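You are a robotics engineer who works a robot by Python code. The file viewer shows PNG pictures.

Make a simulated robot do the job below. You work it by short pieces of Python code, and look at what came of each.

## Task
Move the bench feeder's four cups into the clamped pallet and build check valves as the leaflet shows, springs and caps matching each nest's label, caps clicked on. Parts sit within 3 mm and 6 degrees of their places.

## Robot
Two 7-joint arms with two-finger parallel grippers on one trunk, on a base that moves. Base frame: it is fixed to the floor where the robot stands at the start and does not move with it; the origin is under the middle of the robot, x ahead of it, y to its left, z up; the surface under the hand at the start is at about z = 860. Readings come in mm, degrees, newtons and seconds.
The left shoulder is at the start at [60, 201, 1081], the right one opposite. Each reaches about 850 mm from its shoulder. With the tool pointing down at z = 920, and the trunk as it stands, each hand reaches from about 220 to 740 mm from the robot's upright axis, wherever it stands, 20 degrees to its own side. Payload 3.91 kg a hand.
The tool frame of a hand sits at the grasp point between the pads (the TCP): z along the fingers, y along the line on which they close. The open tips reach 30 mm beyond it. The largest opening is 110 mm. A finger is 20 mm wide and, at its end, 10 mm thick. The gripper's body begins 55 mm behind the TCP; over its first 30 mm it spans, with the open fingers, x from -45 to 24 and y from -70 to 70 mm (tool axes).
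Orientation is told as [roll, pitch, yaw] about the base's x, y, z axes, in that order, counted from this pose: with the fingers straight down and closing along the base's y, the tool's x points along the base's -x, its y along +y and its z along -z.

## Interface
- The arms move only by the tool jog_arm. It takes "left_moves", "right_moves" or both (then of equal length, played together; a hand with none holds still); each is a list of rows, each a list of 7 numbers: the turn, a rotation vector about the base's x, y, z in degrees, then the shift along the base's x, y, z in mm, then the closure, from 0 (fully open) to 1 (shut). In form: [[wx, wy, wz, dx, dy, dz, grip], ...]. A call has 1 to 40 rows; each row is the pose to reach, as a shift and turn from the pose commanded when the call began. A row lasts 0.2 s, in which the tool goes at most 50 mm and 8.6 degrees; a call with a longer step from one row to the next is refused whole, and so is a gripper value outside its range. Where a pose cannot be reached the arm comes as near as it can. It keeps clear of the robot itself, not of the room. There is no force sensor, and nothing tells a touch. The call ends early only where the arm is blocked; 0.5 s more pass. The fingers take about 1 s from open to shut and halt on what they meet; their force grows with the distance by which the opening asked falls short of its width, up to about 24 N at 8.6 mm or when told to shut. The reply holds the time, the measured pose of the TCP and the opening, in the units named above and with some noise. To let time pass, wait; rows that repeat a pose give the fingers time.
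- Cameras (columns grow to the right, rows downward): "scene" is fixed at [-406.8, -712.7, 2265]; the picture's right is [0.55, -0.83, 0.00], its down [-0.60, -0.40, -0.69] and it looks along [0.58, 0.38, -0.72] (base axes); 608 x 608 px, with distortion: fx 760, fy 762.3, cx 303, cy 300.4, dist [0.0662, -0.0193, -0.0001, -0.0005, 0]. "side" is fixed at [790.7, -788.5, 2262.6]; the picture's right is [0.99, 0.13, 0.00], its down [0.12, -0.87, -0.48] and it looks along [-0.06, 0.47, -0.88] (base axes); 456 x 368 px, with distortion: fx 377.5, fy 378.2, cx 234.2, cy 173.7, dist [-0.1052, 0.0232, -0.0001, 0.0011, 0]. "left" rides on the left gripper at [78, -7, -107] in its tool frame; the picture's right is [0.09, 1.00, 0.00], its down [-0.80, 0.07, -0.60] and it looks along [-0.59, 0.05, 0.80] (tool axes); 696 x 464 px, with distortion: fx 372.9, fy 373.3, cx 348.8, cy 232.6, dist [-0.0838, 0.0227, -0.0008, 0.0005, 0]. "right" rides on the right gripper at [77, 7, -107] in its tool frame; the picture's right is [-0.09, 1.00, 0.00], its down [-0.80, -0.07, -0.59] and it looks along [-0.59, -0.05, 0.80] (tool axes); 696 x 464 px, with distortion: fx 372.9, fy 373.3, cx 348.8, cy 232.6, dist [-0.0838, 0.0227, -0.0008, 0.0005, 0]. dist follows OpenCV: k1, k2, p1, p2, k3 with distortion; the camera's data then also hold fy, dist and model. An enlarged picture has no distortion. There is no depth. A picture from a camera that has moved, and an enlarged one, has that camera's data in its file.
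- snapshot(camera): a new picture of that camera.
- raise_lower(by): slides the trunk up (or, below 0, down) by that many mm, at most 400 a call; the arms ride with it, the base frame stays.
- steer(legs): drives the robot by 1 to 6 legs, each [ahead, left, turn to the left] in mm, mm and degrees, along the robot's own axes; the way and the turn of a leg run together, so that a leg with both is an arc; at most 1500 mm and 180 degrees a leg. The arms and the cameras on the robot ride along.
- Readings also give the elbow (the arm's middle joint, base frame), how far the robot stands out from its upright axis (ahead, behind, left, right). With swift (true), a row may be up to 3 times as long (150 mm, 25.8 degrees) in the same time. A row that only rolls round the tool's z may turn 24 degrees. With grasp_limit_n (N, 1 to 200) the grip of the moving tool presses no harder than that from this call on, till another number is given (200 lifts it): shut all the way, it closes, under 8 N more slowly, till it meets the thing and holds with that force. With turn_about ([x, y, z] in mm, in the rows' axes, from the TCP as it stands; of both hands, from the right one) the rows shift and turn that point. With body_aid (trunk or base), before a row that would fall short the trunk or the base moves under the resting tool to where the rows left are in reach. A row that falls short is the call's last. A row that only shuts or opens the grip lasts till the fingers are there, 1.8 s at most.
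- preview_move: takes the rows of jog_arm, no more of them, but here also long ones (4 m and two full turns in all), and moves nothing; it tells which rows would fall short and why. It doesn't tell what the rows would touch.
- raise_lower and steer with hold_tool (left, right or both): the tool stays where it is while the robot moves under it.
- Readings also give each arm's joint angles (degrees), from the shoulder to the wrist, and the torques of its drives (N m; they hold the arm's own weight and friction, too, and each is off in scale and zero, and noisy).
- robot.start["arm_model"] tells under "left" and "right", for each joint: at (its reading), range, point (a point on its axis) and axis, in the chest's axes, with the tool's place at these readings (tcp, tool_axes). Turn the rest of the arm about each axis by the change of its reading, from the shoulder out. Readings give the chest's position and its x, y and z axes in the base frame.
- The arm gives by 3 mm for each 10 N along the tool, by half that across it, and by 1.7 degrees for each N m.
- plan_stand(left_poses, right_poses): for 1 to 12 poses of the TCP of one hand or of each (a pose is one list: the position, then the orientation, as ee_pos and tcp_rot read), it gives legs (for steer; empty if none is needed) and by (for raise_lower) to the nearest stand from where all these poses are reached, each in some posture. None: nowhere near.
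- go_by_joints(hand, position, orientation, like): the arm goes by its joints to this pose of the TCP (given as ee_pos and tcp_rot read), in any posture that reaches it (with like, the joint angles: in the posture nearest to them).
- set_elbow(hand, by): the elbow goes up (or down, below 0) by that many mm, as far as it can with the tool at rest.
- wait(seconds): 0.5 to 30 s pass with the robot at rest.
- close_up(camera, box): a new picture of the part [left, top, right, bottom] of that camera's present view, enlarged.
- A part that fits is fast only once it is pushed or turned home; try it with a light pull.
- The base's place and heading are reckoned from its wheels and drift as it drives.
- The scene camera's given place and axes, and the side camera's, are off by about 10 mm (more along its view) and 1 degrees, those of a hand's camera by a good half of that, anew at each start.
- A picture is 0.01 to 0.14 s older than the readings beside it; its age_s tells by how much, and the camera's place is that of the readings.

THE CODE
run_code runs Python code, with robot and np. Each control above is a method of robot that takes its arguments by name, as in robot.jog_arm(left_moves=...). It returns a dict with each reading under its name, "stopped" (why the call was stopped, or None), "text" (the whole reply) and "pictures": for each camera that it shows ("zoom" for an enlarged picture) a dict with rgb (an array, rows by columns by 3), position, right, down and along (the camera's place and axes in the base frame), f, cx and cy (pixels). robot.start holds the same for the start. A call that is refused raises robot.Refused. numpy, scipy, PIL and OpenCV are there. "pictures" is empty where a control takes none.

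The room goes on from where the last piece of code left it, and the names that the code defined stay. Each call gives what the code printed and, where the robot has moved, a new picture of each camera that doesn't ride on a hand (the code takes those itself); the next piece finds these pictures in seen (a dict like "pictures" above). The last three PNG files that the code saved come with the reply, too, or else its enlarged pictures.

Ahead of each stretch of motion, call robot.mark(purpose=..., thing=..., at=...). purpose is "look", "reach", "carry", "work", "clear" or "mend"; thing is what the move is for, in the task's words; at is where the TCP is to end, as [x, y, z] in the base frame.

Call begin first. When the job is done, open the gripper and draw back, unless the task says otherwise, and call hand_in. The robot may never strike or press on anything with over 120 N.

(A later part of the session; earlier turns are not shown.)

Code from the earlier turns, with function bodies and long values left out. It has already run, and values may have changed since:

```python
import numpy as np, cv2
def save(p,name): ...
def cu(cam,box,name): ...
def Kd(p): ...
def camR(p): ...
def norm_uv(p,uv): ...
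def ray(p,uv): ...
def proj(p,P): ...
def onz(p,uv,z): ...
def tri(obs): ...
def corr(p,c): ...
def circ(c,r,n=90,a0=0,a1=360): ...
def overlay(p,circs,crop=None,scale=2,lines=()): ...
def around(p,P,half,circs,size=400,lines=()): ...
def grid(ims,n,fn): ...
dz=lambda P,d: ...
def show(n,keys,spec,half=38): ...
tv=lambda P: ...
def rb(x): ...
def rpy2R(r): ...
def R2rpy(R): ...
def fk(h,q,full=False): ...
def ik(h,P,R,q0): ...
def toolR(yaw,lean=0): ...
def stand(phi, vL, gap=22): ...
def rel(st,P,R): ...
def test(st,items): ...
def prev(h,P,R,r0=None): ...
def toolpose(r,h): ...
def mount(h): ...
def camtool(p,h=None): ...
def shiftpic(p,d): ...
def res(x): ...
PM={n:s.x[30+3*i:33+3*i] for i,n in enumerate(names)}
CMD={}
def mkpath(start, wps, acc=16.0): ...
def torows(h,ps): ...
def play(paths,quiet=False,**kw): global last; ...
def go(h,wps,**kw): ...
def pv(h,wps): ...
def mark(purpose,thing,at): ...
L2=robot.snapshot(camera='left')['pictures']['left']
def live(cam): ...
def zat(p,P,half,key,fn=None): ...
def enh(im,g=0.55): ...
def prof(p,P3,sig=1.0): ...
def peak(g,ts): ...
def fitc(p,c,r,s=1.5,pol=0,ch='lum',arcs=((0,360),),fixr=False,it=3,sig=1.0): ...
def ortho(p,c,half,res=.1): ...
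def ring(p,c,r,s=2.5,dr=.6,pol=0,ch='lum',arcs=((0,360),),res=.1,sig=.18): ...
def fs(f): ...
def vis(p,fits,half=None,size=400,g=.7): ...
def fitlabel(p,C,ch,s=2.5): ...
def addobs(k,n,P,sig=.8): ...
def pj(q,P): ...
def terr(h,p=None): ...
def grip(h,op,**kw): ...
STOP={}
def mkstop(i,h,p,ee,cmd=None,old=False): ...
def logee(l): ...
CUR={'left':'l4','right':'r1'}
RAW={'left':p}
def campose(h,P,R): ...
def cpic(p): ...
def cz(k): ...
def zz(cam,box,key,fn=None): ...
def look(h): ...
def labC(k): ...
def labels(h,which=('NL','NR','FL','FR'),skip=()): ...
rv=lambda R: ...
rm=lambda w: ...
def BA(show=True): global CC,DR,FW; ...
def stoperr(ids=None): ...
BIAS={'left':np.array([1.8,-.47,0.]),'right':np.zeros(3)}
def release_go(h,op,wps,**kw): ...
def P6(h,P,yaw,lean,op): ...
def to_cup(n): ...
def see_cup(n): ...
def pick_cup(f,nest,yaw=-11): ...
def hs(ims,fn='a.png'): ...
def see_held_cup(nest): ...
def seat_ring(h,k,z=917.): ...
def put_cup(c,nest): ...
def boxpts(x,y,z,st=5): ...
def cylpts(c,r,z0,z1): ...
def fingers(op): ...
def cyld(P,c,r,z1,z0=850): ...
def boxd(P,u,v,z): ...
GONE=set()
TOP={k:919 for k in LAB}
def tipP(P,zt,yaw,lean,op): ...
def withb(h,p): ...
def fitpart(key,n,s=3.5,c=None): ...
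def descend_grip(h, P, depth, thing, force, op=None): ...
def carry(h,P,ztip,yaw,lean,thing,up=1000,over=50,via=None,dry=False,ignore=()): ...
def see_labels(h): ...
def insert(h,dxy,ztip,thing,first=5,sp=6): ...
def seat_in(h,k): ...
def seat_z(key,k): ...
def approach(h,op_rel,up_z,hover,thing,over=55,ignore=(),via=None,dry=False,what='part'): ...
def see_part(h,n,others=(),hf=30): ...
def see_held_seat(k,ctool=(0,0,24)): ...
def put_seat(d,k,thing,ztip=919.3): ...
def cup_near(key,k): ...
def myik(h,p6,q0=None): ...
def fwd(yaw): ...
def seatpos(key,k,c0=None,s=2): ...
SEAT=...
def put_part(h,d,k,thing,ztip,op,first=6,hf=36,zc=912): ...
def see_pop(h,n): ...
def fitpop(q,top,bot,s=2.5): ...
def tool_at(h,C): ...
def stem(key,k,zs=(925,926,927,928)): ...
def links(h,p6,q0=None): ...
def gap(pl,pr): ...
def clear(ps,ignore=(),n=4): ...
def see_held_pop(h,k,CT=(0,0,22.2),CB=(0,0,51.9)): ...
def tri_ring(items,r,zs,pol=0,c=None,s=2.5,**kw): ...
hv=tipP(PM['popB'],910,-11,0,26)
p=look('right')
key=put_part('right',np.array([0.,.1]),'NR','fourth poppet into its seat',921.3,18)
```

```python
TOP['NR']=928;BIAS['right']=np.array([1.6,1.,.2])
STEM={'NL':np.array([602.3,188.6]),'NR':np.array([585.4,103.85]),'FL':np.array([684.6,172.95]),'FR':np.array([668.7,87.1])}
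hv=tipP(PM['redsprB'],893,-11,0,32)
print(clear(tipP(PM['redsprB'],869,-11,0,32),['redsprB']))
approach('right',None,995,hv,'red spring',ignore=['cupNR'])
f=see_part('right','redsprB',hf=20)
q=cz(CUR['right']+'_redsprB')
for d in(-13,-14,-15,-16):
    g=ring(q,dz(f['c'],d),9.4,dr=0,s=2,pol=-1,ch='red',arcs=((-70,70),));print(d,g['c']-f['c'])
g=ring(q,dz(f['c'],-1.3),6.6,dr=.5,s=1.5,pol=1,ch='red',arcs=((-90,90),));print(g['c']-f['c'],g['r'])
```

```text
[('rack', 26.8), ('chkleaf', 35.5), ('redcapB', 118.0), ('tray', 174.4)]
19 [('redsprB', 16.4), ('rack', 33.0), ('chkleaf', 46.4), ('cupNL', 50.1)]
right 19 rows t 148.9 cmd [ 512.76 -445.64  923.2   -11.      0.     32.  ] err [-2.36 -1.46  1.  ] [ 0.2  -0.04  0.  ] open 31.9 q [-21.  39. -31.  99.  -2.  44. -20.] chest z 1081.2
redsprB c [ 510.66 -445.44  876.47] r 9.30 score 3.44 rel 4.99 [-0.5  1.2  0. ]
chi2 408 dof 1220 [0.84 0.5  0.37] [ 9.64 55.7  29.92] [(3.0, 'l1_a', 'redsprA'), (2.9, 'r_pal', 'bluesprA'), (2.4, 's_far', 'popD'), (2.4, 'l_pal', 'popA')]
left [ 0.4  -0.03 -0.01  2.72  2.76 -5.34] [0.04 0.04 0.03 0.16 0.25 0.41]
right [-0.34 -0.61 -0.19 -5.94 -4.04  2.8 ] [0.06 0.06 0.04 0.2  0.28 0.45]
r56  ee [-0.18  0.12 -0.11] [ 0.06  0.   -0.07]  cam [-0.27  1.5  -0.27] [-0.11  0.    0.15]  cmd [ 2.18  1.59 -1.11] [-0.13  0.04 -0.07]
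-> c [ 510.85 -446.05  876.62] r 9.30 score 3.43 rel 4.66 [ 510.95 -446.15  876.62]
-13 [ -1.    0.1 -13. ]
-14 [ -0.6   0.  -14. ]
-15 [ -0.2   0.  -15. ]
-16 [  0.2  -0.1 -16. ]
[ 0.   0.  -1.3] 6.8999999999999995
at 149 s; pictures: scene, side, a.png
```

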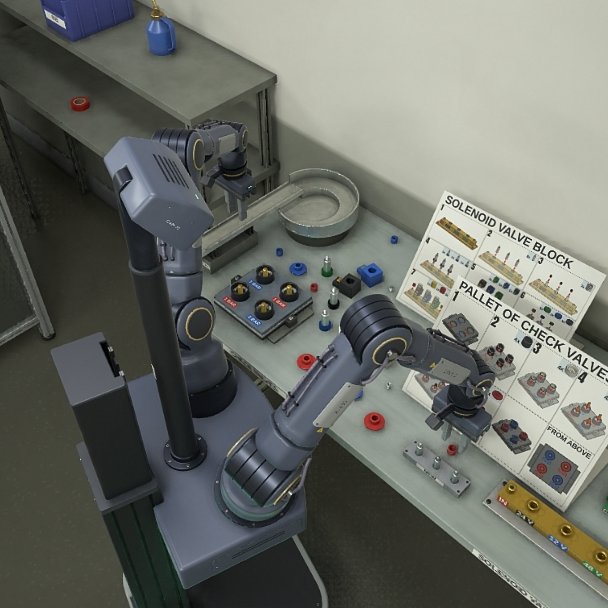

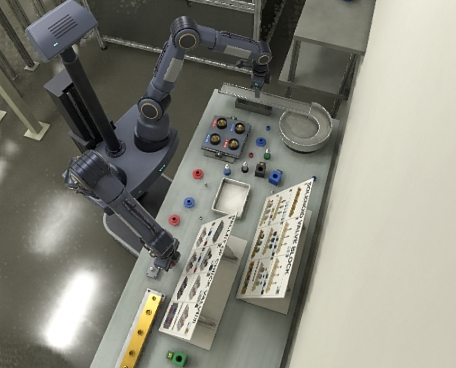

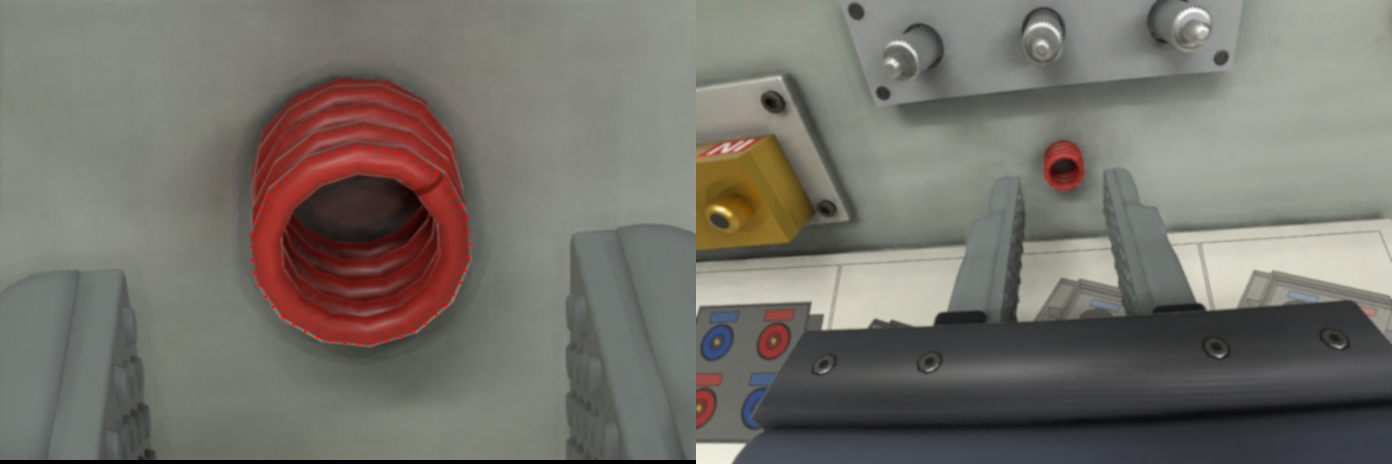

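```python
def see_held_spr(h,k,col,CT=(0,0,22.)):
    p,st=see_labels(h);top=st['P']+st['R']@np.array(CT)
    key=CUR[h]+'_held';q=zat(p,dz(top,-18),30,key)
    t=ring(q,dz(top,-1.3),9.35,dr=.1,s=2.5,pol=-1,ch=col,arcs=((110,250),));ti=ring(q,dz(top,-1.3),6.9,dr=.1,s=2.5,pol=1,ch=col,arcs=((-90,90),))
    b=ring(q,dz(top,-15.5),9.4,dr=0,s=2.5,pol=-1,ch=col,arcs=((-70,70),))
    for g in(t,ti,b): print(fs(g),st['R'].T@(g['c']-st['P']))
    S=np.r_[STEM[k],PM['nNL'][2]+33.6]
    g=ring(q,np.r_[SEAT[k],PM['nNL'][2]+25.2],20.55,dr=0,s=.6,pol=1,arcs=((-80,80),));print('cup',fs(g),'stem',STEM[k]);print('tips',st['P']+30*st['R'][:,2])
    q['rgb']=enh(q['rgb'],.8);hs([overlay(q,[(t['c'],t['r']),(b['c'],b['r']),(g['c'],g['r']),(dz(S,-1.8),5.8),(dz(S,-26.2),12.9)],scale=1),p['rgb']])
    dd=STEM[k]-(b['c'][:2]+t['c'][:2])/2;print('correction',dd);return dd,st['R'].T@(np.r_[(b['c'][:2]+t['c'][:2])/2,b['c'][2]]-st['P'])
descend_grip('right',f['c'],8,'red spring',10);GONE.add('redsprB')
carry('right',np.r_[STEM['FR'],0],945,-11,0,'red spring to the far-right poppet',up=995,over=20)
dd,CB=see_held_spr('right','FR','red')
```

```text
right 1 rows t 151.5 cmd [ 513.01 -444.53  897.51  -11.      0.      0.  ] err [-1.61 -0.67  0.09] [0.16 0.28 0.1 ] open 18.6 q [-20.  43. -31. 100.   1.  41. -21.] chest z 1080.9
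19 [('cupFR', 17.2), ('rack', 35.7), ('bpin', 40.4), ('cupFL', 47.8)]
right 19 rows t 155.7 cmd [670.3  88.1 975.2 -11.    0.    0. ] err [-3.1 -0.6 -1.2] [0.23 0.16 0.1 ] open 18.5 q [-66.  79. -20.  41.  10.  78.  39.] chest z 1080.2
[('FL', array([-1.92, -0.27])), ('FR', array([-1.77,  0.24]))]
chi2 424 dof 1242 [0.83 0.48 0.38] [ 9.64 55.7  29.89] [(3.0, 'l1_a', 'redsprA'), (2.9, 'r_pal', 'bluesprA'), (2.4, 's_far', 'popD'), (2.4, 'l_pal', 'popA')]
left [ 0.4  -0.02 -0.01  2.71  2.76 -5.36] [0.04 0.04 0.03 0.16 0.25 0.41]
right [-0.34 -0.61 -0.18 -5.92 -3.98  2.76] [0.06 0.06 0.04 0.19 0.28 0.45]
r57  ee [-1.07 -0.19 -1.41] [-0.    0.05  0.05]  cam [-2.01  0.98 -0.03] [-0.04  0.    0.  ]  cmd [ 2.03  0.41 -0.21] [-0.24 -0.11 -0.05]
c [668.33  87.78 952.11] r 9.25 score 2.20 rel 2.65 [-0.1   0.01 23.3 ]
c [668.13  87.78 952.11] r 6.90 score 2.48 rel 2.97 [ 0.09 -0.02 23.3 ]
c [668.23  87.78 937.91] r 9.40 score 2.70 rel 2.90 [-0.04 -0.06 37.5 ]
cup c [668.4  87.2 918.7] r 20.55 score 1.52 rel 1.75 stem [668.7  87.1]
tips [668.21  87.81 945.41]
correction [ 0.42 -0.68]
at 156 s; pictures: scene, side, a.png
```

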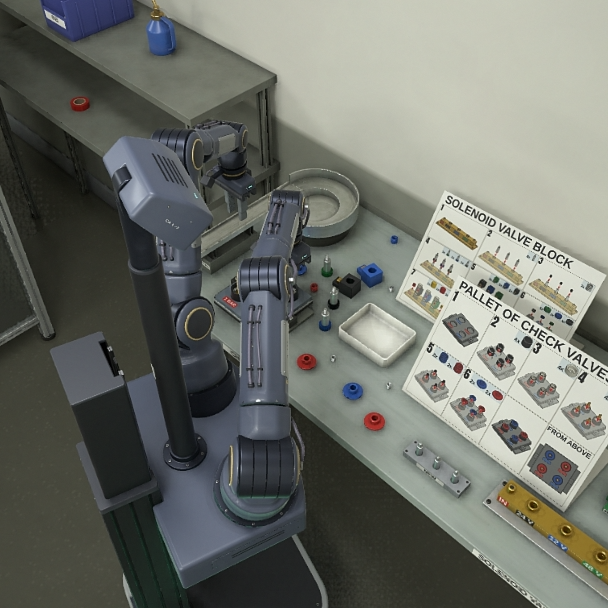

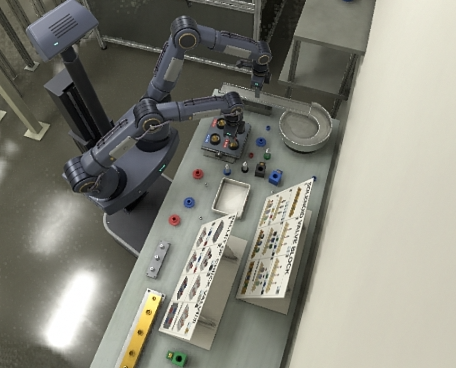

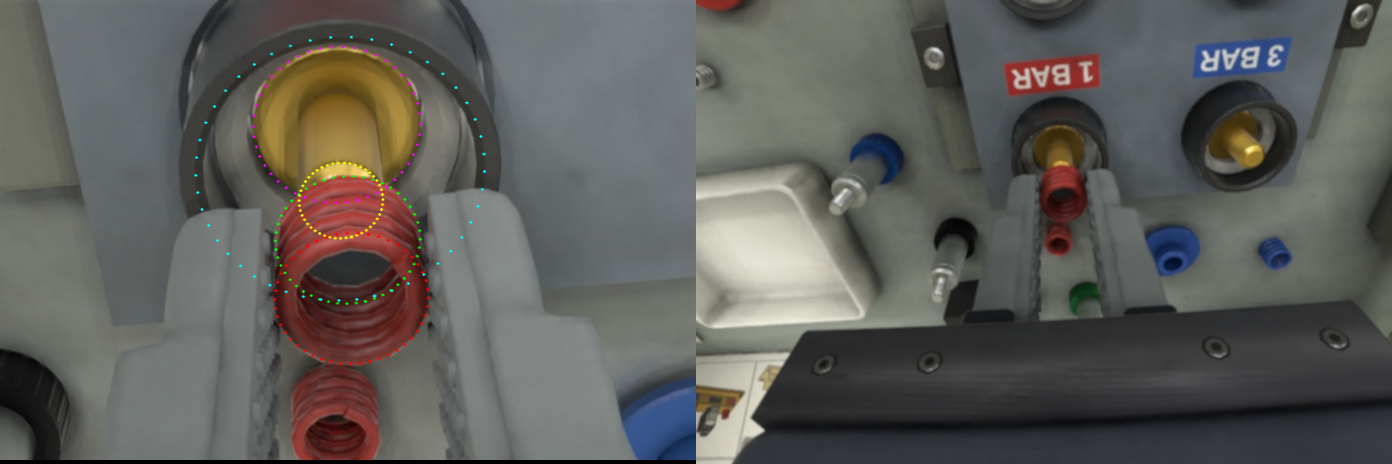

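```python
key=put_part('right',dd*.9,'FR','red spring onto the poppet stem',921.5,26,first=5,hf=30);stem(key,'FR',(927,))
```

```text
right 5 rows t 157.1 cmd [670.68  87.49 951.29 -11.     0.     0.  ] err [-1.18 -0.99  0.41] [0.22 0.06 0.1 ] open 18.5 q [-66.  81. -20.  42.  10.  75.  39.] chest z 1080.3
[-3.62, -29.64, -1.05, -7.53, 0.11, -0.15, -0.03] [-2.75, -29.71, -1.56, -6.88, 0.09, -0.16, -0.01]
r58  ee [ 0.3  -0.33  0.76] [0.01 0.   0.03]  cam [-0.74  0.74  0.96] [0.09 0.02 0.07]  cmd [1.48 0.66 0.35] [-0.2  -0.06 -0.07]
927 [ 0.6 -0.4] 3.3
at 158 s; pictures: scene, side, a.png
```

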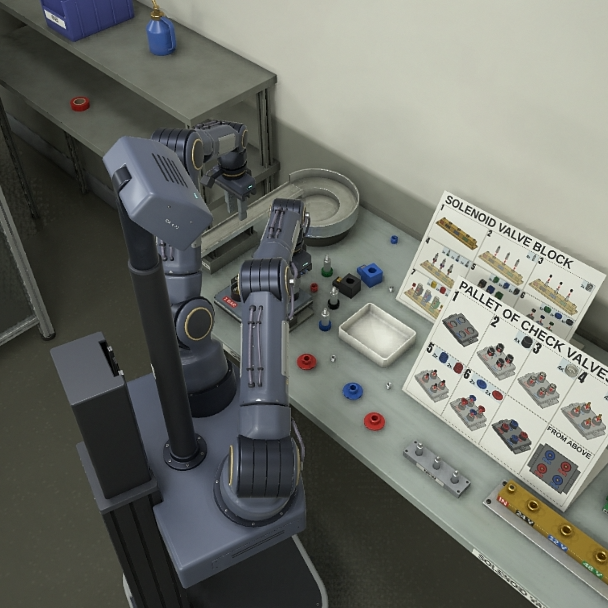

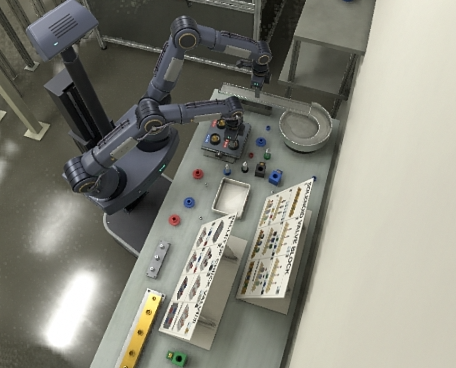

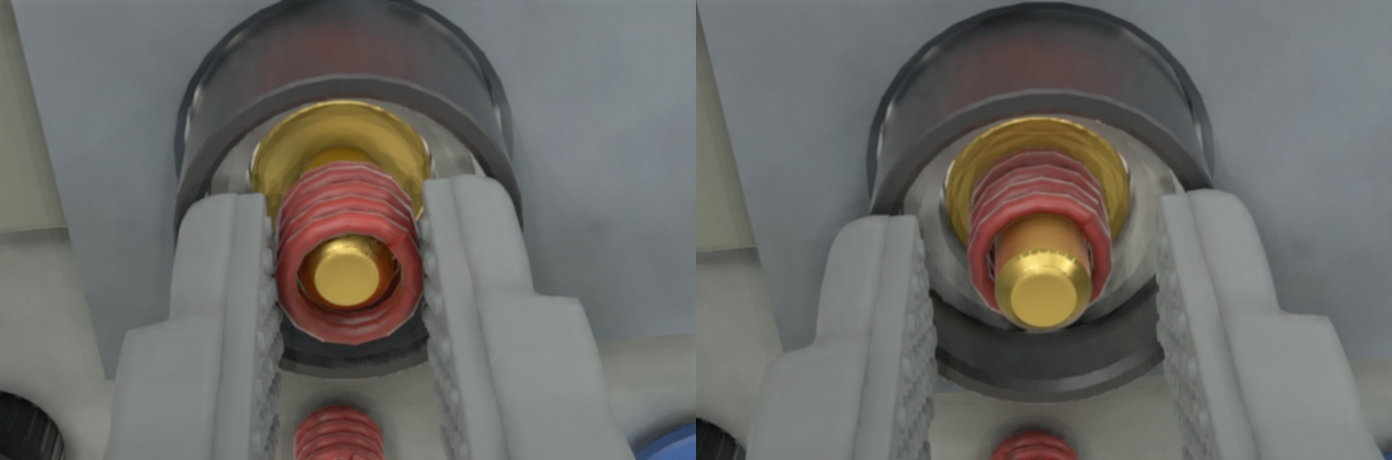

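```python
STEM['FR']=SEAT['FR']+[.6,-.4]
a=CMD['right'].copy();up=a.copy();up[2]=995
hr=withb('right',tipP(PM['redcapB'],900,-11,0,36));top=hr.copy();top[2]=995
pr=mkpath(a,[(up,36,28),(top,44,50),(hr,24,0)])
hl=withb('left',tipP(PM['bluesprA'],893,-11,0,32));top=hl.copy();top[2]=1022
pl=mkpath(CMD['left'],[(top,30,35),(hl,24,0)]);pl=np.vstack([[CMD['left']]*(len(pr)-len(pl)),pl])
print(len(pr),clear(pr[1:],['cupFR']),clear(pl),min(gap(x,y)[0] for x,y in zip(pl[::2],pr[::2])))
mark('reach','blue spring',hl);play({'left':pl,'right':pr})
f=see_part('left','bluesprA',['bluecapB'],hf=20)
```

```text
15 [('redcapB', 18.6), ('bpin', 42.3), ('bluecapA', 43.2), ('cupFL', 49.0)] [('bluesprA', 16.4), ('track', 21.6), ('bowl', 29.8), ('fbase', 30.8)] 195
left 15 rows t 161.7 cmd [808.52 218.43 922.8  -11.     0.    32.  ] err [-0.42 -0.43  0.3 ] [ 0.14  0.18 -0.2 ] open 32.2 q [ 19.  33. -25.  86.  -3.  51. -20.] chest z 1080.0
right 15 rows t 161.7 cmd [ 482.83 -273.09  930.2   -11.      0.     36.  ] err [-2.93 -1.51  0.8 ] [ 0.18 -0.14  0.  ] open 36.5 q [-46.  36. -31. 118.  -2.  36.   4.] chest z 1080.0
bluesprA c [807.92 218.03 876.39] r 9.30 score 3.12 rel 4.61 [ 1.4 -0.3  0. ]
bluecapB c [783.82 139.81 880.49] r 6.70 score 1.42 rel 3.30 [ 0.8 -0.6  0. ]
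chi2 440 dof 1296 [0.78 0.49 0.38] [ 9.63 55.68 29.91] [(3.2, 'r_pal', 'bluesprA'), (3.0, 'l1_a', 'redsprA'), (2.4, 'l_pal', 'popA'), (2.3, 's_far', 'popD')]
left [ 0.39 -0.03 -0.01  2.72  2.73 -5.32] [0.04 0.04 0.03 0.16 0.25 0.41]
right [-0.35 -0.62 -0.18 -5.88 -4.06  2.87] [0.06 0.05 0.04 0.19 0.28 0.45]
l60  ee [ 0.63 -0.53  0.34] [-0.03  0.03 -0.02]  cam [0.3  0.54 0.63] [ 0.04 -0.09  0.04]  cmd [ 1.05 -0.1   0.04] [-0.17 -0.15  0.18]
-> c [807.14 218.25 876.48] r 9.30 score 3.13 rel 4.83 [806.94 218.25 876.48]
at 162 s; pictures: scene, side, a.png
```

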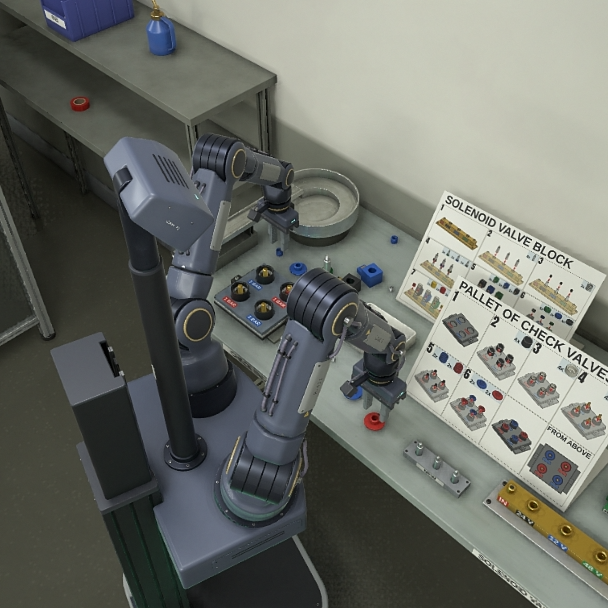

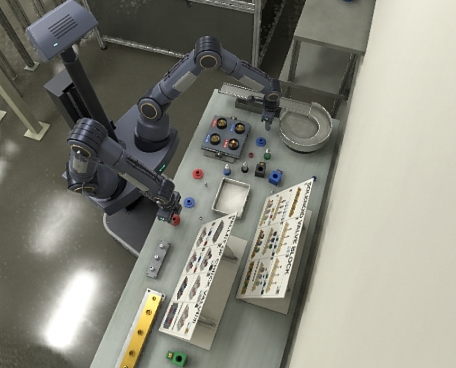

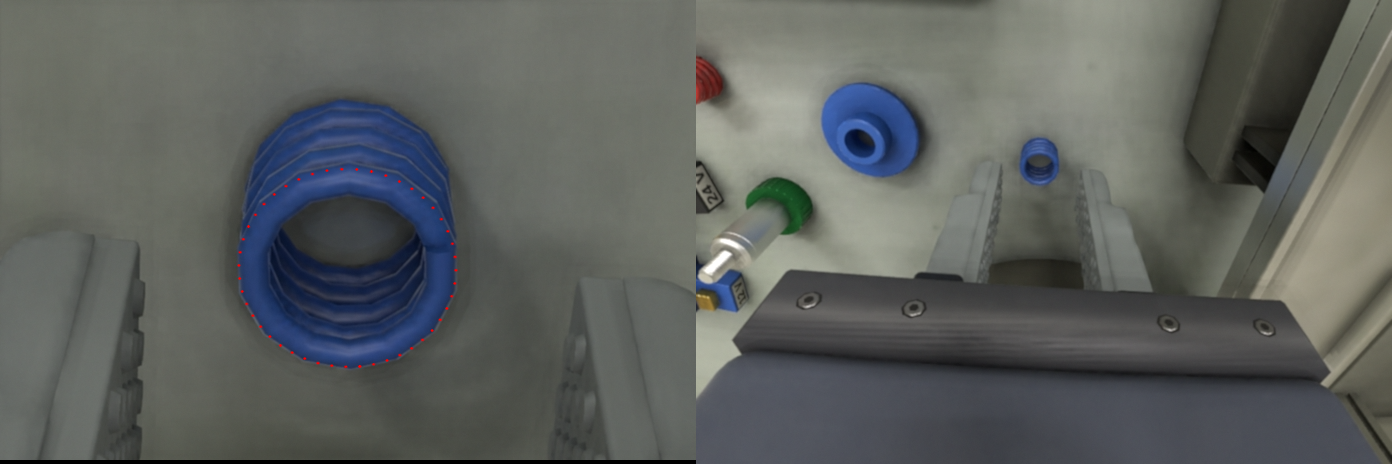

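```python
q=cpic(RAW['left']);st=STOP[CUR['left']]
for uv in((91,270),(588,302),(38,345),(634,376)):
    o,r=ray(q,uv);o=st['R'].T@(o-st['P']);r=st['R'].T@r;print('body',o+r*(24-o[0])/r[0])
q2=cpic(dict(L2,stop='l2'))
for z in(945,950,955,958):
    print(z,[round(tv(onz(q,uv,z))[1],1) for uv in((526,292),(660,5),(545,292),(682,5))],[round(tv(onz(q2,uv,z))[1],1) for uv in((301,110),(301,250))])
print(tv(f['c']),tv(st['P']))
```

```text
body [ 24.   -54.05 -56.8 ]
body [ 24.    54.04 -56.84]
body [ 24.   -52.88 -75.87]
body [ 24.    53.32 -75.63]
945 [np.float64(426.8), np.float64(426.7), np.float64(433.7), np.float64(431.7)] [np.float64(426.5), np.float64(427.3)]
950 [np.float64(423.0), np.float64(422.9), np.float64(429.5), np.float64(427.6)] [np.float64(427.0), np.float64(427.8)]
955 [np.float64(419.2), np.float64(419.2), np.float64(425.4), np.float64(423.6)] [np.float64(427.5), np.float64(428.3)]
958 [np.float64(417.0), np.float64(416.9), np.float64(422.9), np.float64(421.2)] [np.float64(427.9), np.float64(428.6)]
[753.85 361.69 876.48] [754.13 362.02 922.76]
at 162 s; pictures: none, as the robot has not moved
```

```python
descend_grip('left',f['c'],7,'blue spring',10);GONE.add('bluesprA')
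carry('left',np.r_[STEM['NR'],0],946,-11,0,'blue spring to the near-right poppet',up=1000,over=20)
dd,CB=see_held_spr('left','NR','blue',(0,0,23))
```

```text
left 1 rows t 164.4 cmd [808.27 218.07 899.51 -11.     0.     0.  ] err [-1.97  1.53 -0.31] [-0.22 -0.06 -0.2 ] open 18.1 q [ 20.  35. -24.  87.  -3.  47. -20.] chest z 1080.0
12 [('cupNR', 17.8), ('track', 28.5), ('bowl', 35.4), ('fbase', 38.1)]
left 12 rows t 167.1 cmd [587.4  103.95 975.8  -11.     0.     0.  ] err [-3.2  -0.25  0.5 ] [-0.1   0.02 -0.2 ] open 17.6 q [ -8.   0. -21. 132. -28.  46.  23.] chest z 1079.1
[('NL', array([-0.06,  0.36])), ('NR', array([-0.03,  0.1 ])), ('FL', array([0.11, 0.35]))]
chi2 446 dof 1326 [0.79 0.5  0.38] [ 9.63 55.68 29.9 ] [(3.2, 'r_pal', 'bluesprA'), (3.0, 'l1_a', 'redsprA'), (2.4, 'l_pal', 'popA'), (2.3, 's_far', 'popD')]
left [ 0.39 -0.03 -0.01  2.73  2.73 -5.32] [0.04 0.04 0.03 0.16 0.25 0.41]
right [-0.35 -0.62 -0.18 -5.87 -4.04  2.86] [0.06 0.05 0.04 0.18 0.28 0.45]
l61  ee [-0.36 -0.4   0.38] [-0.03  0.05 -0.  ]  cam [0.47 1.23 0.61] [0.07 0.01 0.14]  cmd [ 2.84 -0.15 -0.12] [0.07 0.03 0.2 ]
c [584.98 104.07 951.62] r 9.25 score 2.72 rel 2.67 [-0.39  0.08 24.3 ]
c [584.88 104.07 951.62] r 7.00 score 2.32 rel 2.92 [-0.29  0.06 24.3 ]
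c [584.68 104.07 937.42] r 9.40 score 4.13 rel 4.00 [-0.09  0.04 38.5 ]
cup c [585.5  103.25 918.68] r 20.55 score 1.82 rel 1.79 stem [585.4  103.85]
tips [584.58 104.06 945.92]
correction [ 0.57 -0.22]
at 167 s; pictures: scene, side, a.png
```

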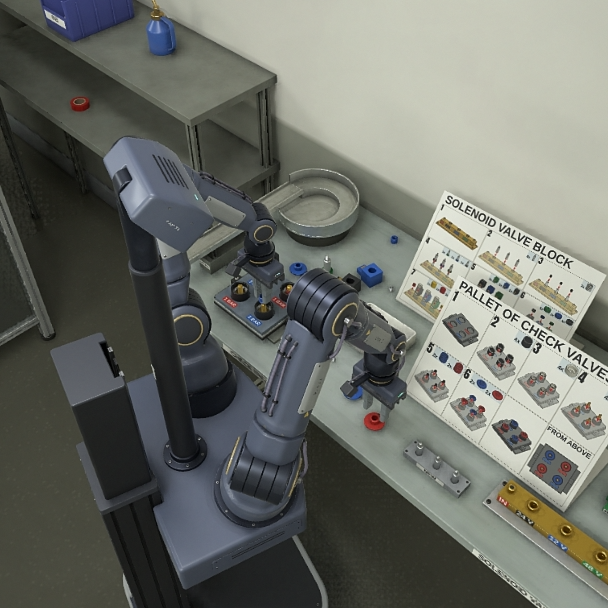

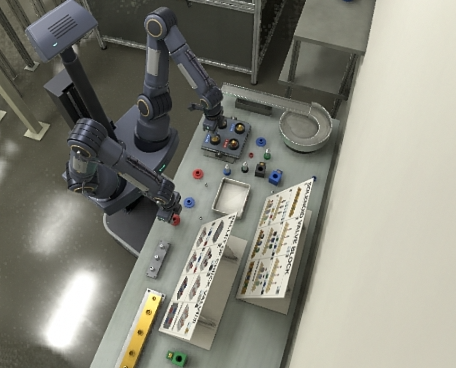

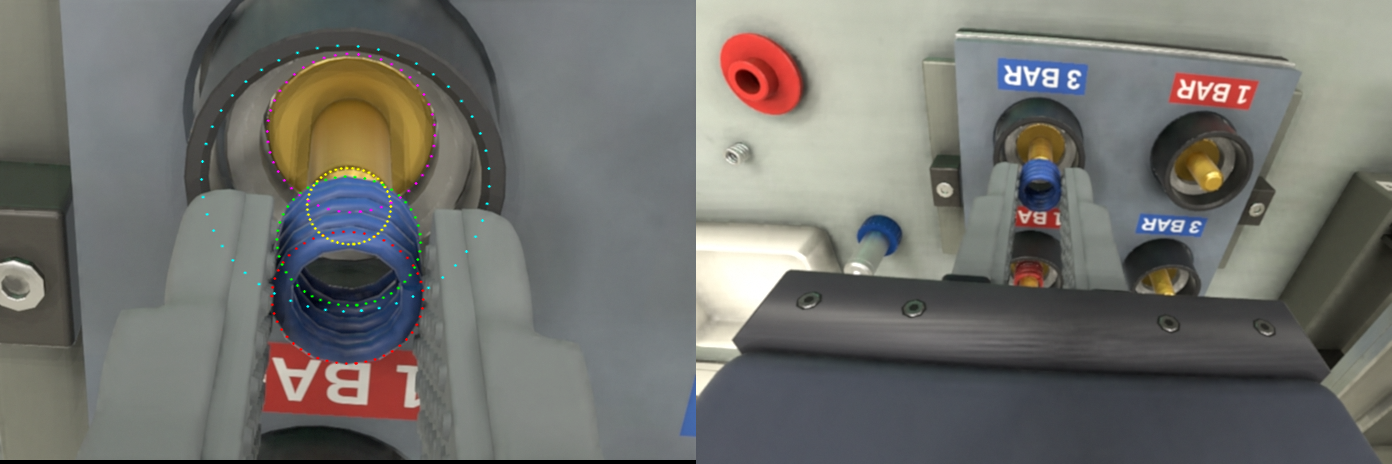

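```python
key=put_part('left',np.array([.3,0.]),'NR','blue spring onto the poppet stem',921.3,26,first=5,hf=30);stem(key,'NR',(927,))
import shutil;shutil.copy('a.png','b.png')
hv=tipP(PM['redsprA'],893,-11,0,32);print(clear(tipP(PM['redsprA'],869,-11,0,32),['redsprA']))
ps=mkpath(CMD['left'],[(CMD['left']+[0,0,40,0,0,0],36,22),(np.r_[hv[:2],990,hv[3:]],44,40),(hv,24,0)]);print(clear(ps[1:],['cupNR']))
```

```text
left 5 rows t 168.6 cmd [587.7  103.95 951.18 -11.     0.     0.  ] err [-2.9   1.35  1.22] [-0.22 -0.06 -0.2 ] open 17.6 q [ -6.   5. -22. 134. -28.  39.  23.] chest z 1079.1
[-1.67, -3.54, 0.78, -5.35, -0.13, 0.05, -0.02] [-1.63, -4.31, 0.25, -4.33, -0.15, -0.13, -0.06]
l62  ee [-0.88  1.26  0.33] [-0.09  0.06  0.01]  cam [ 0.32  1.15 -0.65] [ 0.15 -0.04  0.1 ]  cmd [ 2.02 -0.09 -0.89] [0.13 0.12 0.21]
927 [0.1 0.5] 3.19
[('kcoil', 20.2), ('pallet', 24.1), ('kpin', 26.9), ('bluecapB', 27.2)]
[('redsprA', 16.5), ('kcoil', 24.6), ('pallet', 25.2), ('kpin', 26.9)]
at 170 s; pictures: scene, side, a.png, b.png
```

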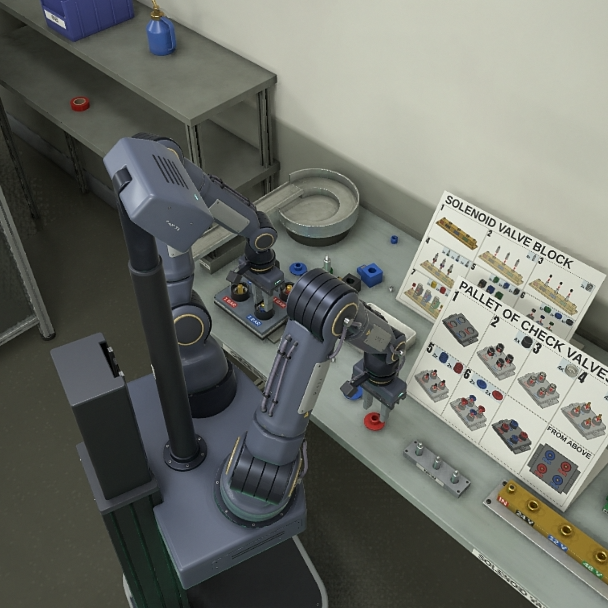

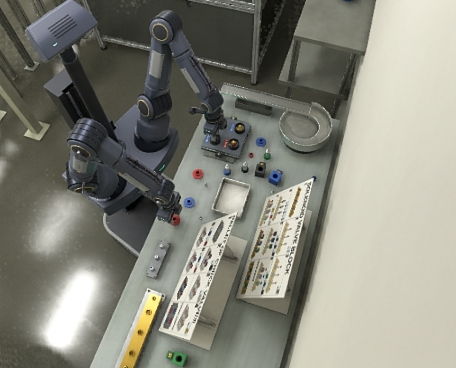

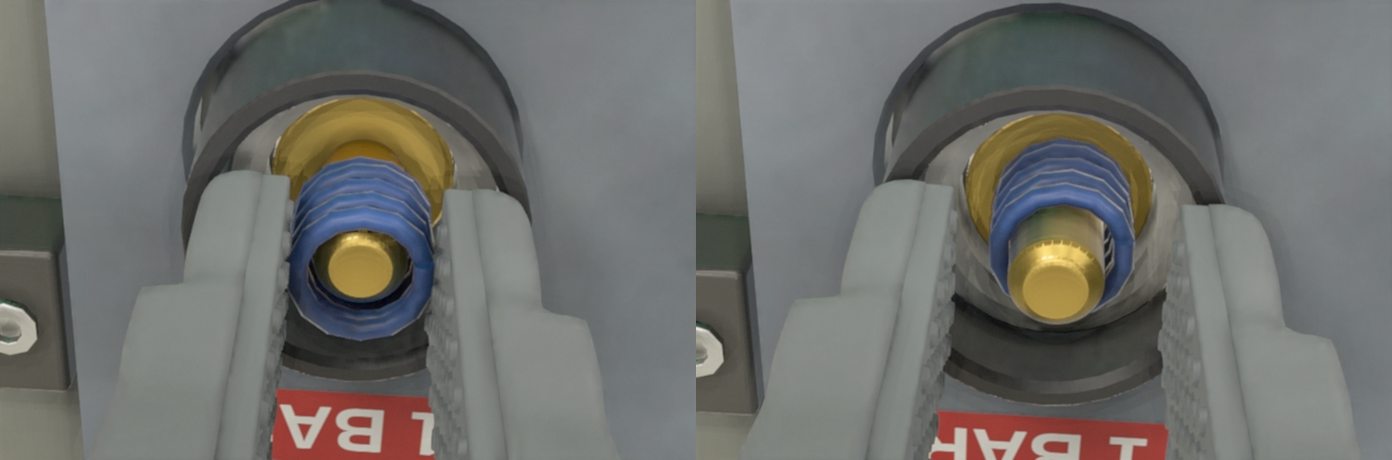

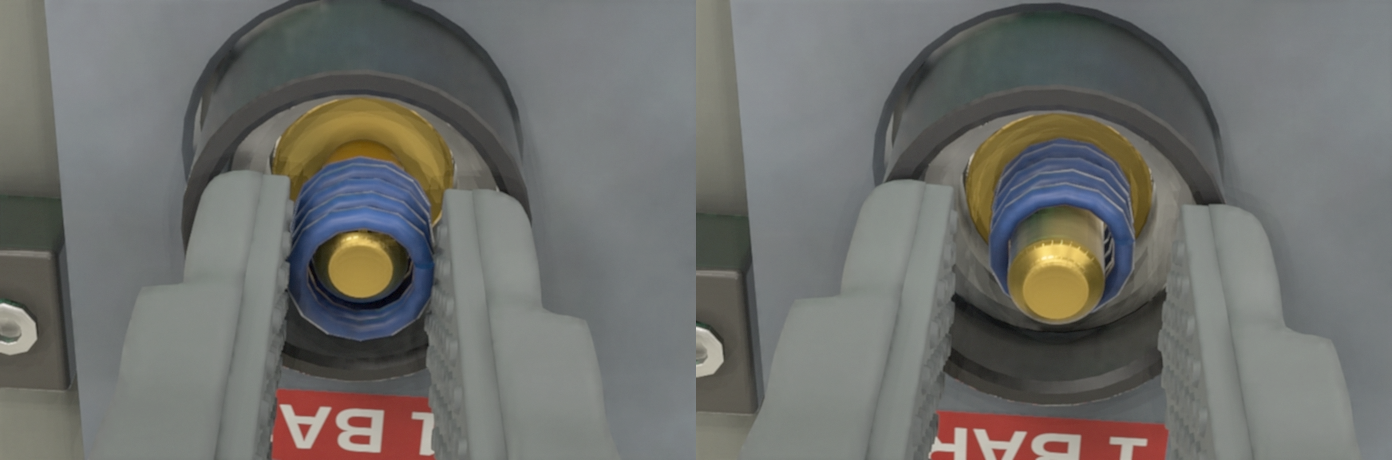

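```python
STEM['NR']=SEAT['NR']+[.1,.5]
approach('left',None,993,hv,'second red spring',ignore=['cupNR'])
f=see_part('left','redsprA',['bluecapB'],hf=20)
```

```text
10 [('redsprA', 16.1), ('kcoil', 23.4), ('pallet', 27.1), ('kpin', 27.4)]
left 10 rows t 172.5 cmd [749.99  66.16 922.8  -11.     0.    32.  ] err [-2.79  1.04 -0.5 ] [ 0.06 -0.22 -0.3 ] open 32.1 q [  1.  30. -19. 102. -14.  44.   9.] chest z 1079.8
redsprA c [747.49  66.56 876.67] r 9.30 score 3.69 rel 5.48 [-0.5  0.5  0. ]
bluecapB c [782.29 140.93 880.6 ] r 7.20 score 1.22 rel 2.90 [-0.8  0.6  0. ]
chi2 468 dof 1396 [0.83 0.58 0.38] [ 9.64 55.7  29.88] [(3.2, 'r_pal', 'bluesprA'), (3.0, 'l1_a', 'redsprA'), (2.3, 's_far', 'popD'), (2.3, 'l_pal', 'popA')]
left [ 0.39 -0.04  0.    2.74  2.76 -5.36] [0.04 0.04 0.03 0.15 0.25 0.41]
right [-0.34 -0.64 -0.17 -5.83 -4.02  2.77] [0.06 0.05 0.04 0.18 0.27 0.44]
l64  ee [-0.45  0.74 -0.07] [0.01 0.02 0.  ]  cam [-0.34 -0.22 -0.36] [-0.01  0.    0.08]  cmd [ 2.34 -0.3   0.43] [-0.05  0.23  0.3 ]
-> c [747.96  66.11 876.68] r 9.30 score 3.70 rel 5.26 [747.96  66.11 876.68]
at 173 s; pictures: scene, side, a.png
```

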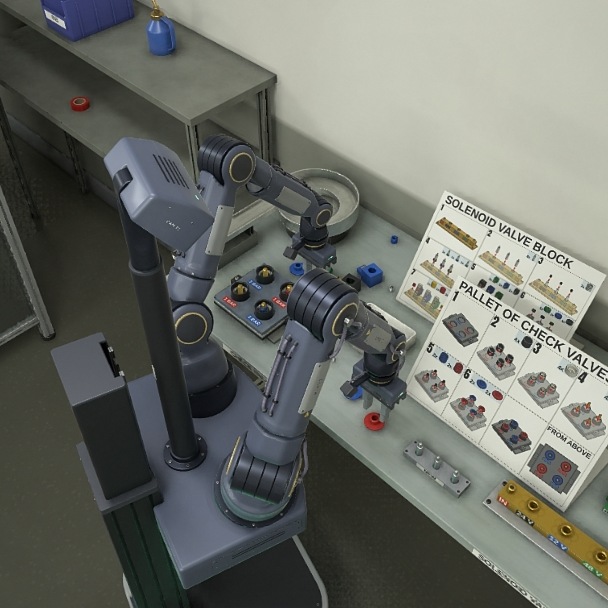

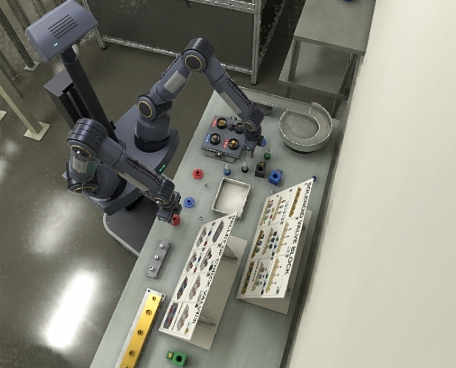

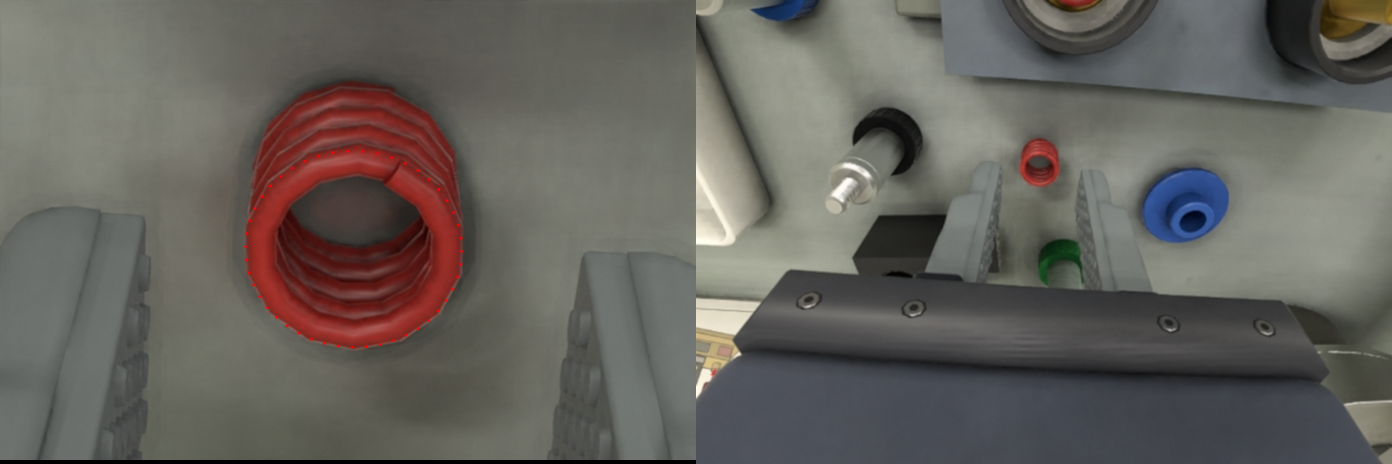

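```python
descend_grip('left',f['c'],7.5,'second red spring',10);GONE.add('redsprA')
carry('left',np.r_[STEM['NL'],0],946,-11,0,'second red spring to the near-left poppet',up=1000,over=20)
dd,CB=see_held_spr('left','NL','red',(0,0,22.5))
```

```text
left 1 rows t 175.1 cmd [750.19  65.78 899.6  -11.     0.     0.  ] err [-1.19 -0.58 -1.  ] [ 0.02  0.1  -0.1 ] open 18.7 q [  3.  34. -19. 102. -14.  41.   8.] chest z 1079.8
11 [('cupNL', 16.8), ('kcoil', 27.4), ('pallet', 27.6), ('kpin', 33.7)]
left 11 rows t 177.8 cmd [604.3 188.7 975.8 -11.    0.    0. ] err [-1.3 -0.3  0.9] [ 0.02  0.1  -0.1 ] open 18.7 q [  5.  -2. -27. 128. -25.  46.   1.] chest z 1080.2
[('NL', array([-0.29, -0.47])), ('NR', array([-0.21, -0.66])), ('FR', array([-0.  , -0.56]))]
chi2 473 dof 1426 [0.82 0.55 0.38] [ 9.64 55.7  29.87] [(3.1, 'r_pal', 'bluesprA'), (3.1, 'l1_a', 'redsprA'), (2.3, 's_far', 'popD'), (2.3, 'l_pal', 'popA')]
left [ 0.39 -0.04  0.    2.73  2.75 -5.35] [0.04 0.04 0.03 0.15 0.25 0.41]
right [-0.35 -0.63 -0.18 -5.85 -4.02  2.77] [0.06 0.05 0.04 0.18 0.27 0.44]
l65  ee [-0.16 -0.57  0.7 ] [-0.    0.01  0.09]  cam [-0.66  0.05 -0.42] [-0.05  0.01  0.04]  cmd [ 1.14 -0.27 -0.2 ] [-0.02 -0.09  0.19]
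c [602.73 189.08 952.2 ] r 9.25 score 3.15 rel 3.04 [ 0.41  0.02 23.8 ]
c [602.53 188.98 952.2 ] r 6.90 score 2.64 rel 3.22 [ 0.59 -0.12 23.8 ]
c [602.53 188.88 938.  ] r 9.40 score 2.62 rel 2.60 [ 0.54 -0.22 38.  ]
cup c [601.1  189.05 918.81] r 20.55 score 1.89 rel 1.72 stem [602.3 188.6]
tips [603.12 188.98 946.  ]
correction [-0.33 -0.38]
at 178 s; pictures: scene, side, a.png
```

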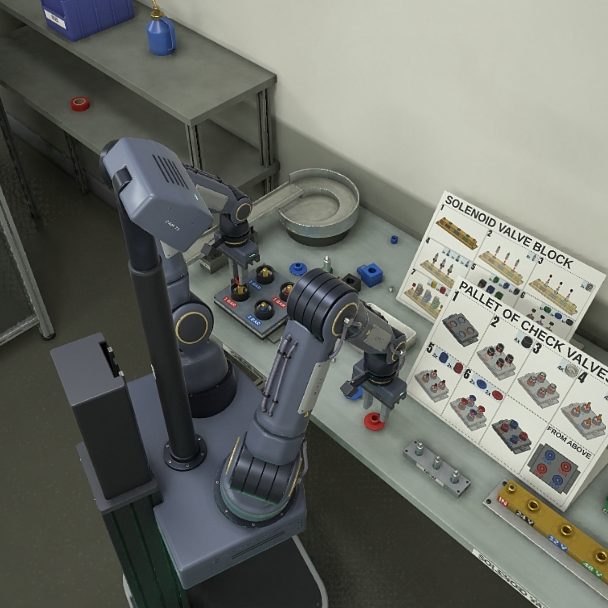

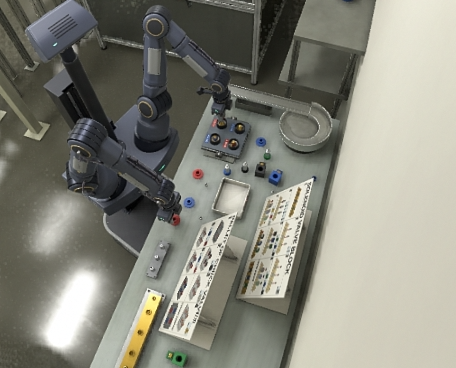

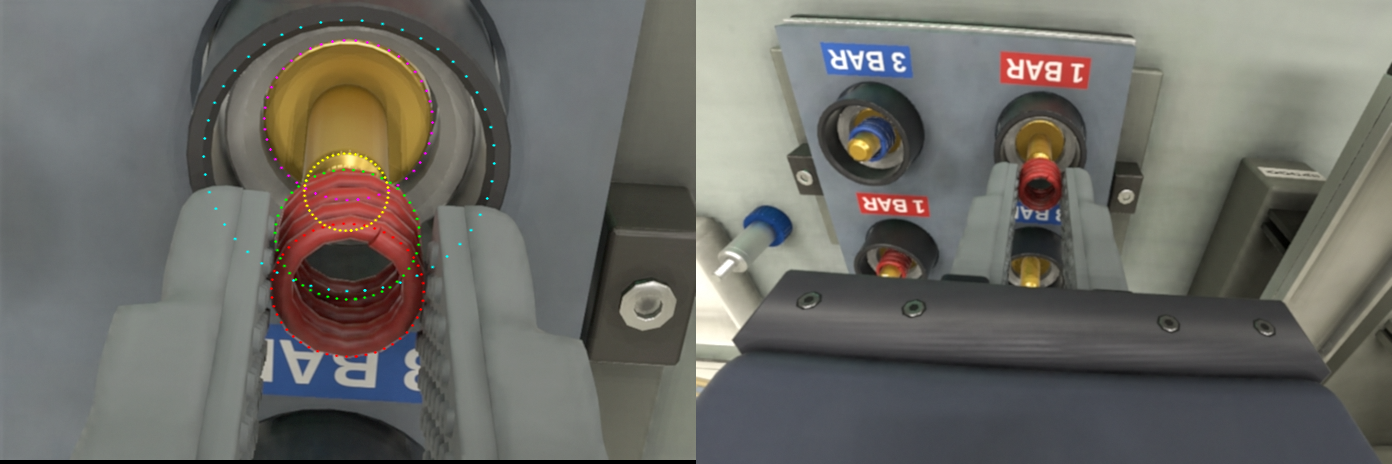

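```python
key=put_part('left',np.array([.1,-.2]),'NL','second red spring onto the poppet stem',921.3,26,first=5,hf=30);stem(key,'NL',(927,))
hv=tipP(PM['bluesprB']+3*fwd(-11),895,-11,20,32);print(clear(tipP(PM['bluesprB']+3*fwd(-11),870,-11,20,32),['bluesprB']),myik('left',hv,[8,72,-8,20,-12,70,7.]))
```

```text
left 5 rows t 179.0 cmd [604.4 188.5 951.1 -11.    0.    0. ] err [-1.8 -0.4  0.8] [ 0.02  0.1  -0.1 ] open 18.7 q [  6.   2. -29. 129. -24.  40.  -0.] chest z 1080.2
[-1.26, -3.88, 0.68, -5.04, -0.18, -0.13, 0.04] [-1.73, -5.03, 0.37, -4.46, -0.16, -0.06, 0.03]
l66  ee [-0.41 -0.89 -0.11] [0.02 0.01 0.1 ]  cam [ 0.59  1.51 -0.78] [-0.   -0.04  0.06]  cmd [ 1.39 -0.49 -0.91] [-0.   -0.09  0.2 ]
927 [ 1.1 -0.6] 2.93
[('bowl', 31.9), ('bcoil', 53.0), ('gpin', 61.5), ('kcoil', 62.6)] (array([ 12.,  65.,  -9.,  34., -13.,  56.,   5.]), np.float64(0.0))
at 180 s; pictures: scene, side, a.png
```

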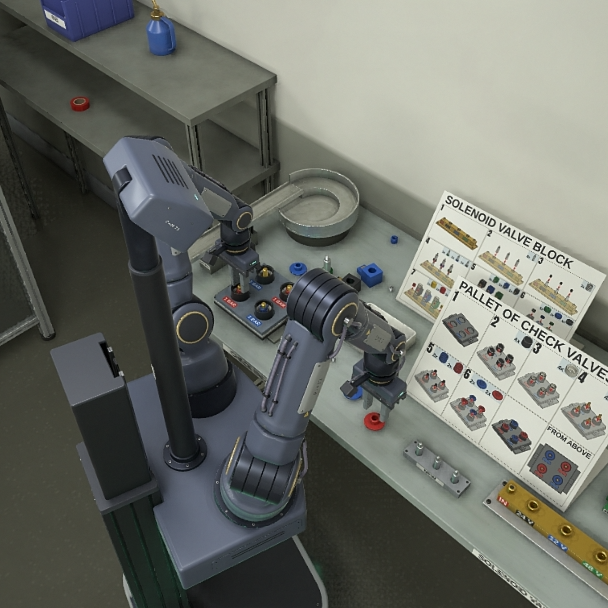

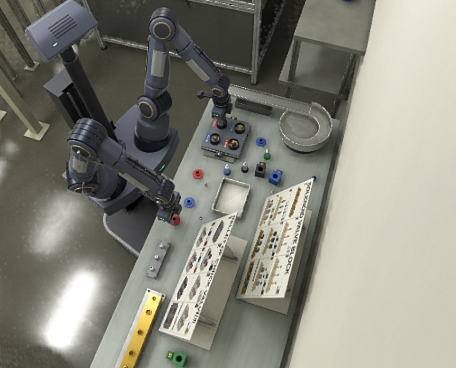

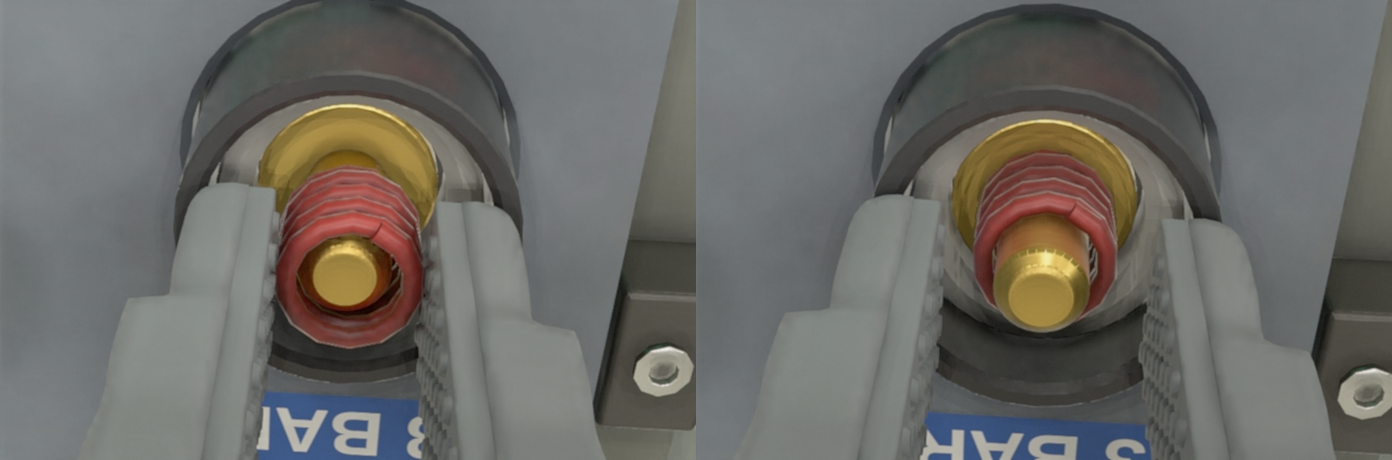

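```python
STEM['NL']=SEAT['NL']+[1.1,-.6]
hv=tipP(PM['bluesprB']+3*fwd(-11),895,-11,17,32);print(myik('left',hv,[8,72,-8,20,-12,70,7.]),myik('left',hv+[0,0,75,0,0,0],[8,72,-8,20,-12,70,7.]))
BIAS['left']=np.array([1.4,.3,.2])
approach('left',None,1000,hv,'second blue spring',ignore=['cupNL'])
f=see_part('left','bluesprB',hf=20)
```

```text
(array([ 12.,  69.,  -9.,  26., -13.,  63.,   4.]), np.float64(0.0)) (array([ 10.,  66.,  -8.,  18., -13.,  74.,   3.]), np.float64(0.0))
17 [('bluesprB', 16.0), ('bowl', 27.3), ('cupFL', 41.4), ('gpin', 43.9)]
left 17 rows t 184.2 cmd [1019.4   -10.86  923.89  -11.     17.     32.  ] err [-1.7   0.16  0.51] [-0.28  0.06 -0.29] open 31.8 q [ 10.  68. -16.  29.  -5.  62.   2.] chest z 1081.2
bluesprB c [1023.76  -11.96  876.62] r 9.40 score 2.59 rel 3.92 [0.1 0.3 0. ]
chi2 498 dof 1494 [0.8  0.53 0.38] [ 9.64 55.69 29.88] [(3.1, 'r_pal', 'bluesprA'), (3.1, 'l1_a', 'redsprA'), (2.3, 's_far', 'popD'), (2.3, 'l_pal', 'popA')]
left [ 0.38 -0.04  0.    2.74  2.72 -5.34] [0.04 0.04 0.03 0.15 0.25 0.41]
right [-0.35 -0.63 -0.18 -5.86 -4.04  2.8 ] [0.06 0.05 0.04 0.18 0.27 0.44]
l68  ee [-0.23 -0.04 -0.18] [-0.05  0.04 -0.04]  cam [0.68 0.72 0.44] [ 0.12 -0.08  0.1 ]  cmd [ 1.47 -0.2  -0.69] [ 0.23 -0.02  0.24]
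-> c [1023.68  -12.13  876.6 ] r 9.40 score 2.60 rel 3.94 [1023.68  -12.23  876.6 ]
at 184 s; pictures: scene, side, a.png
```

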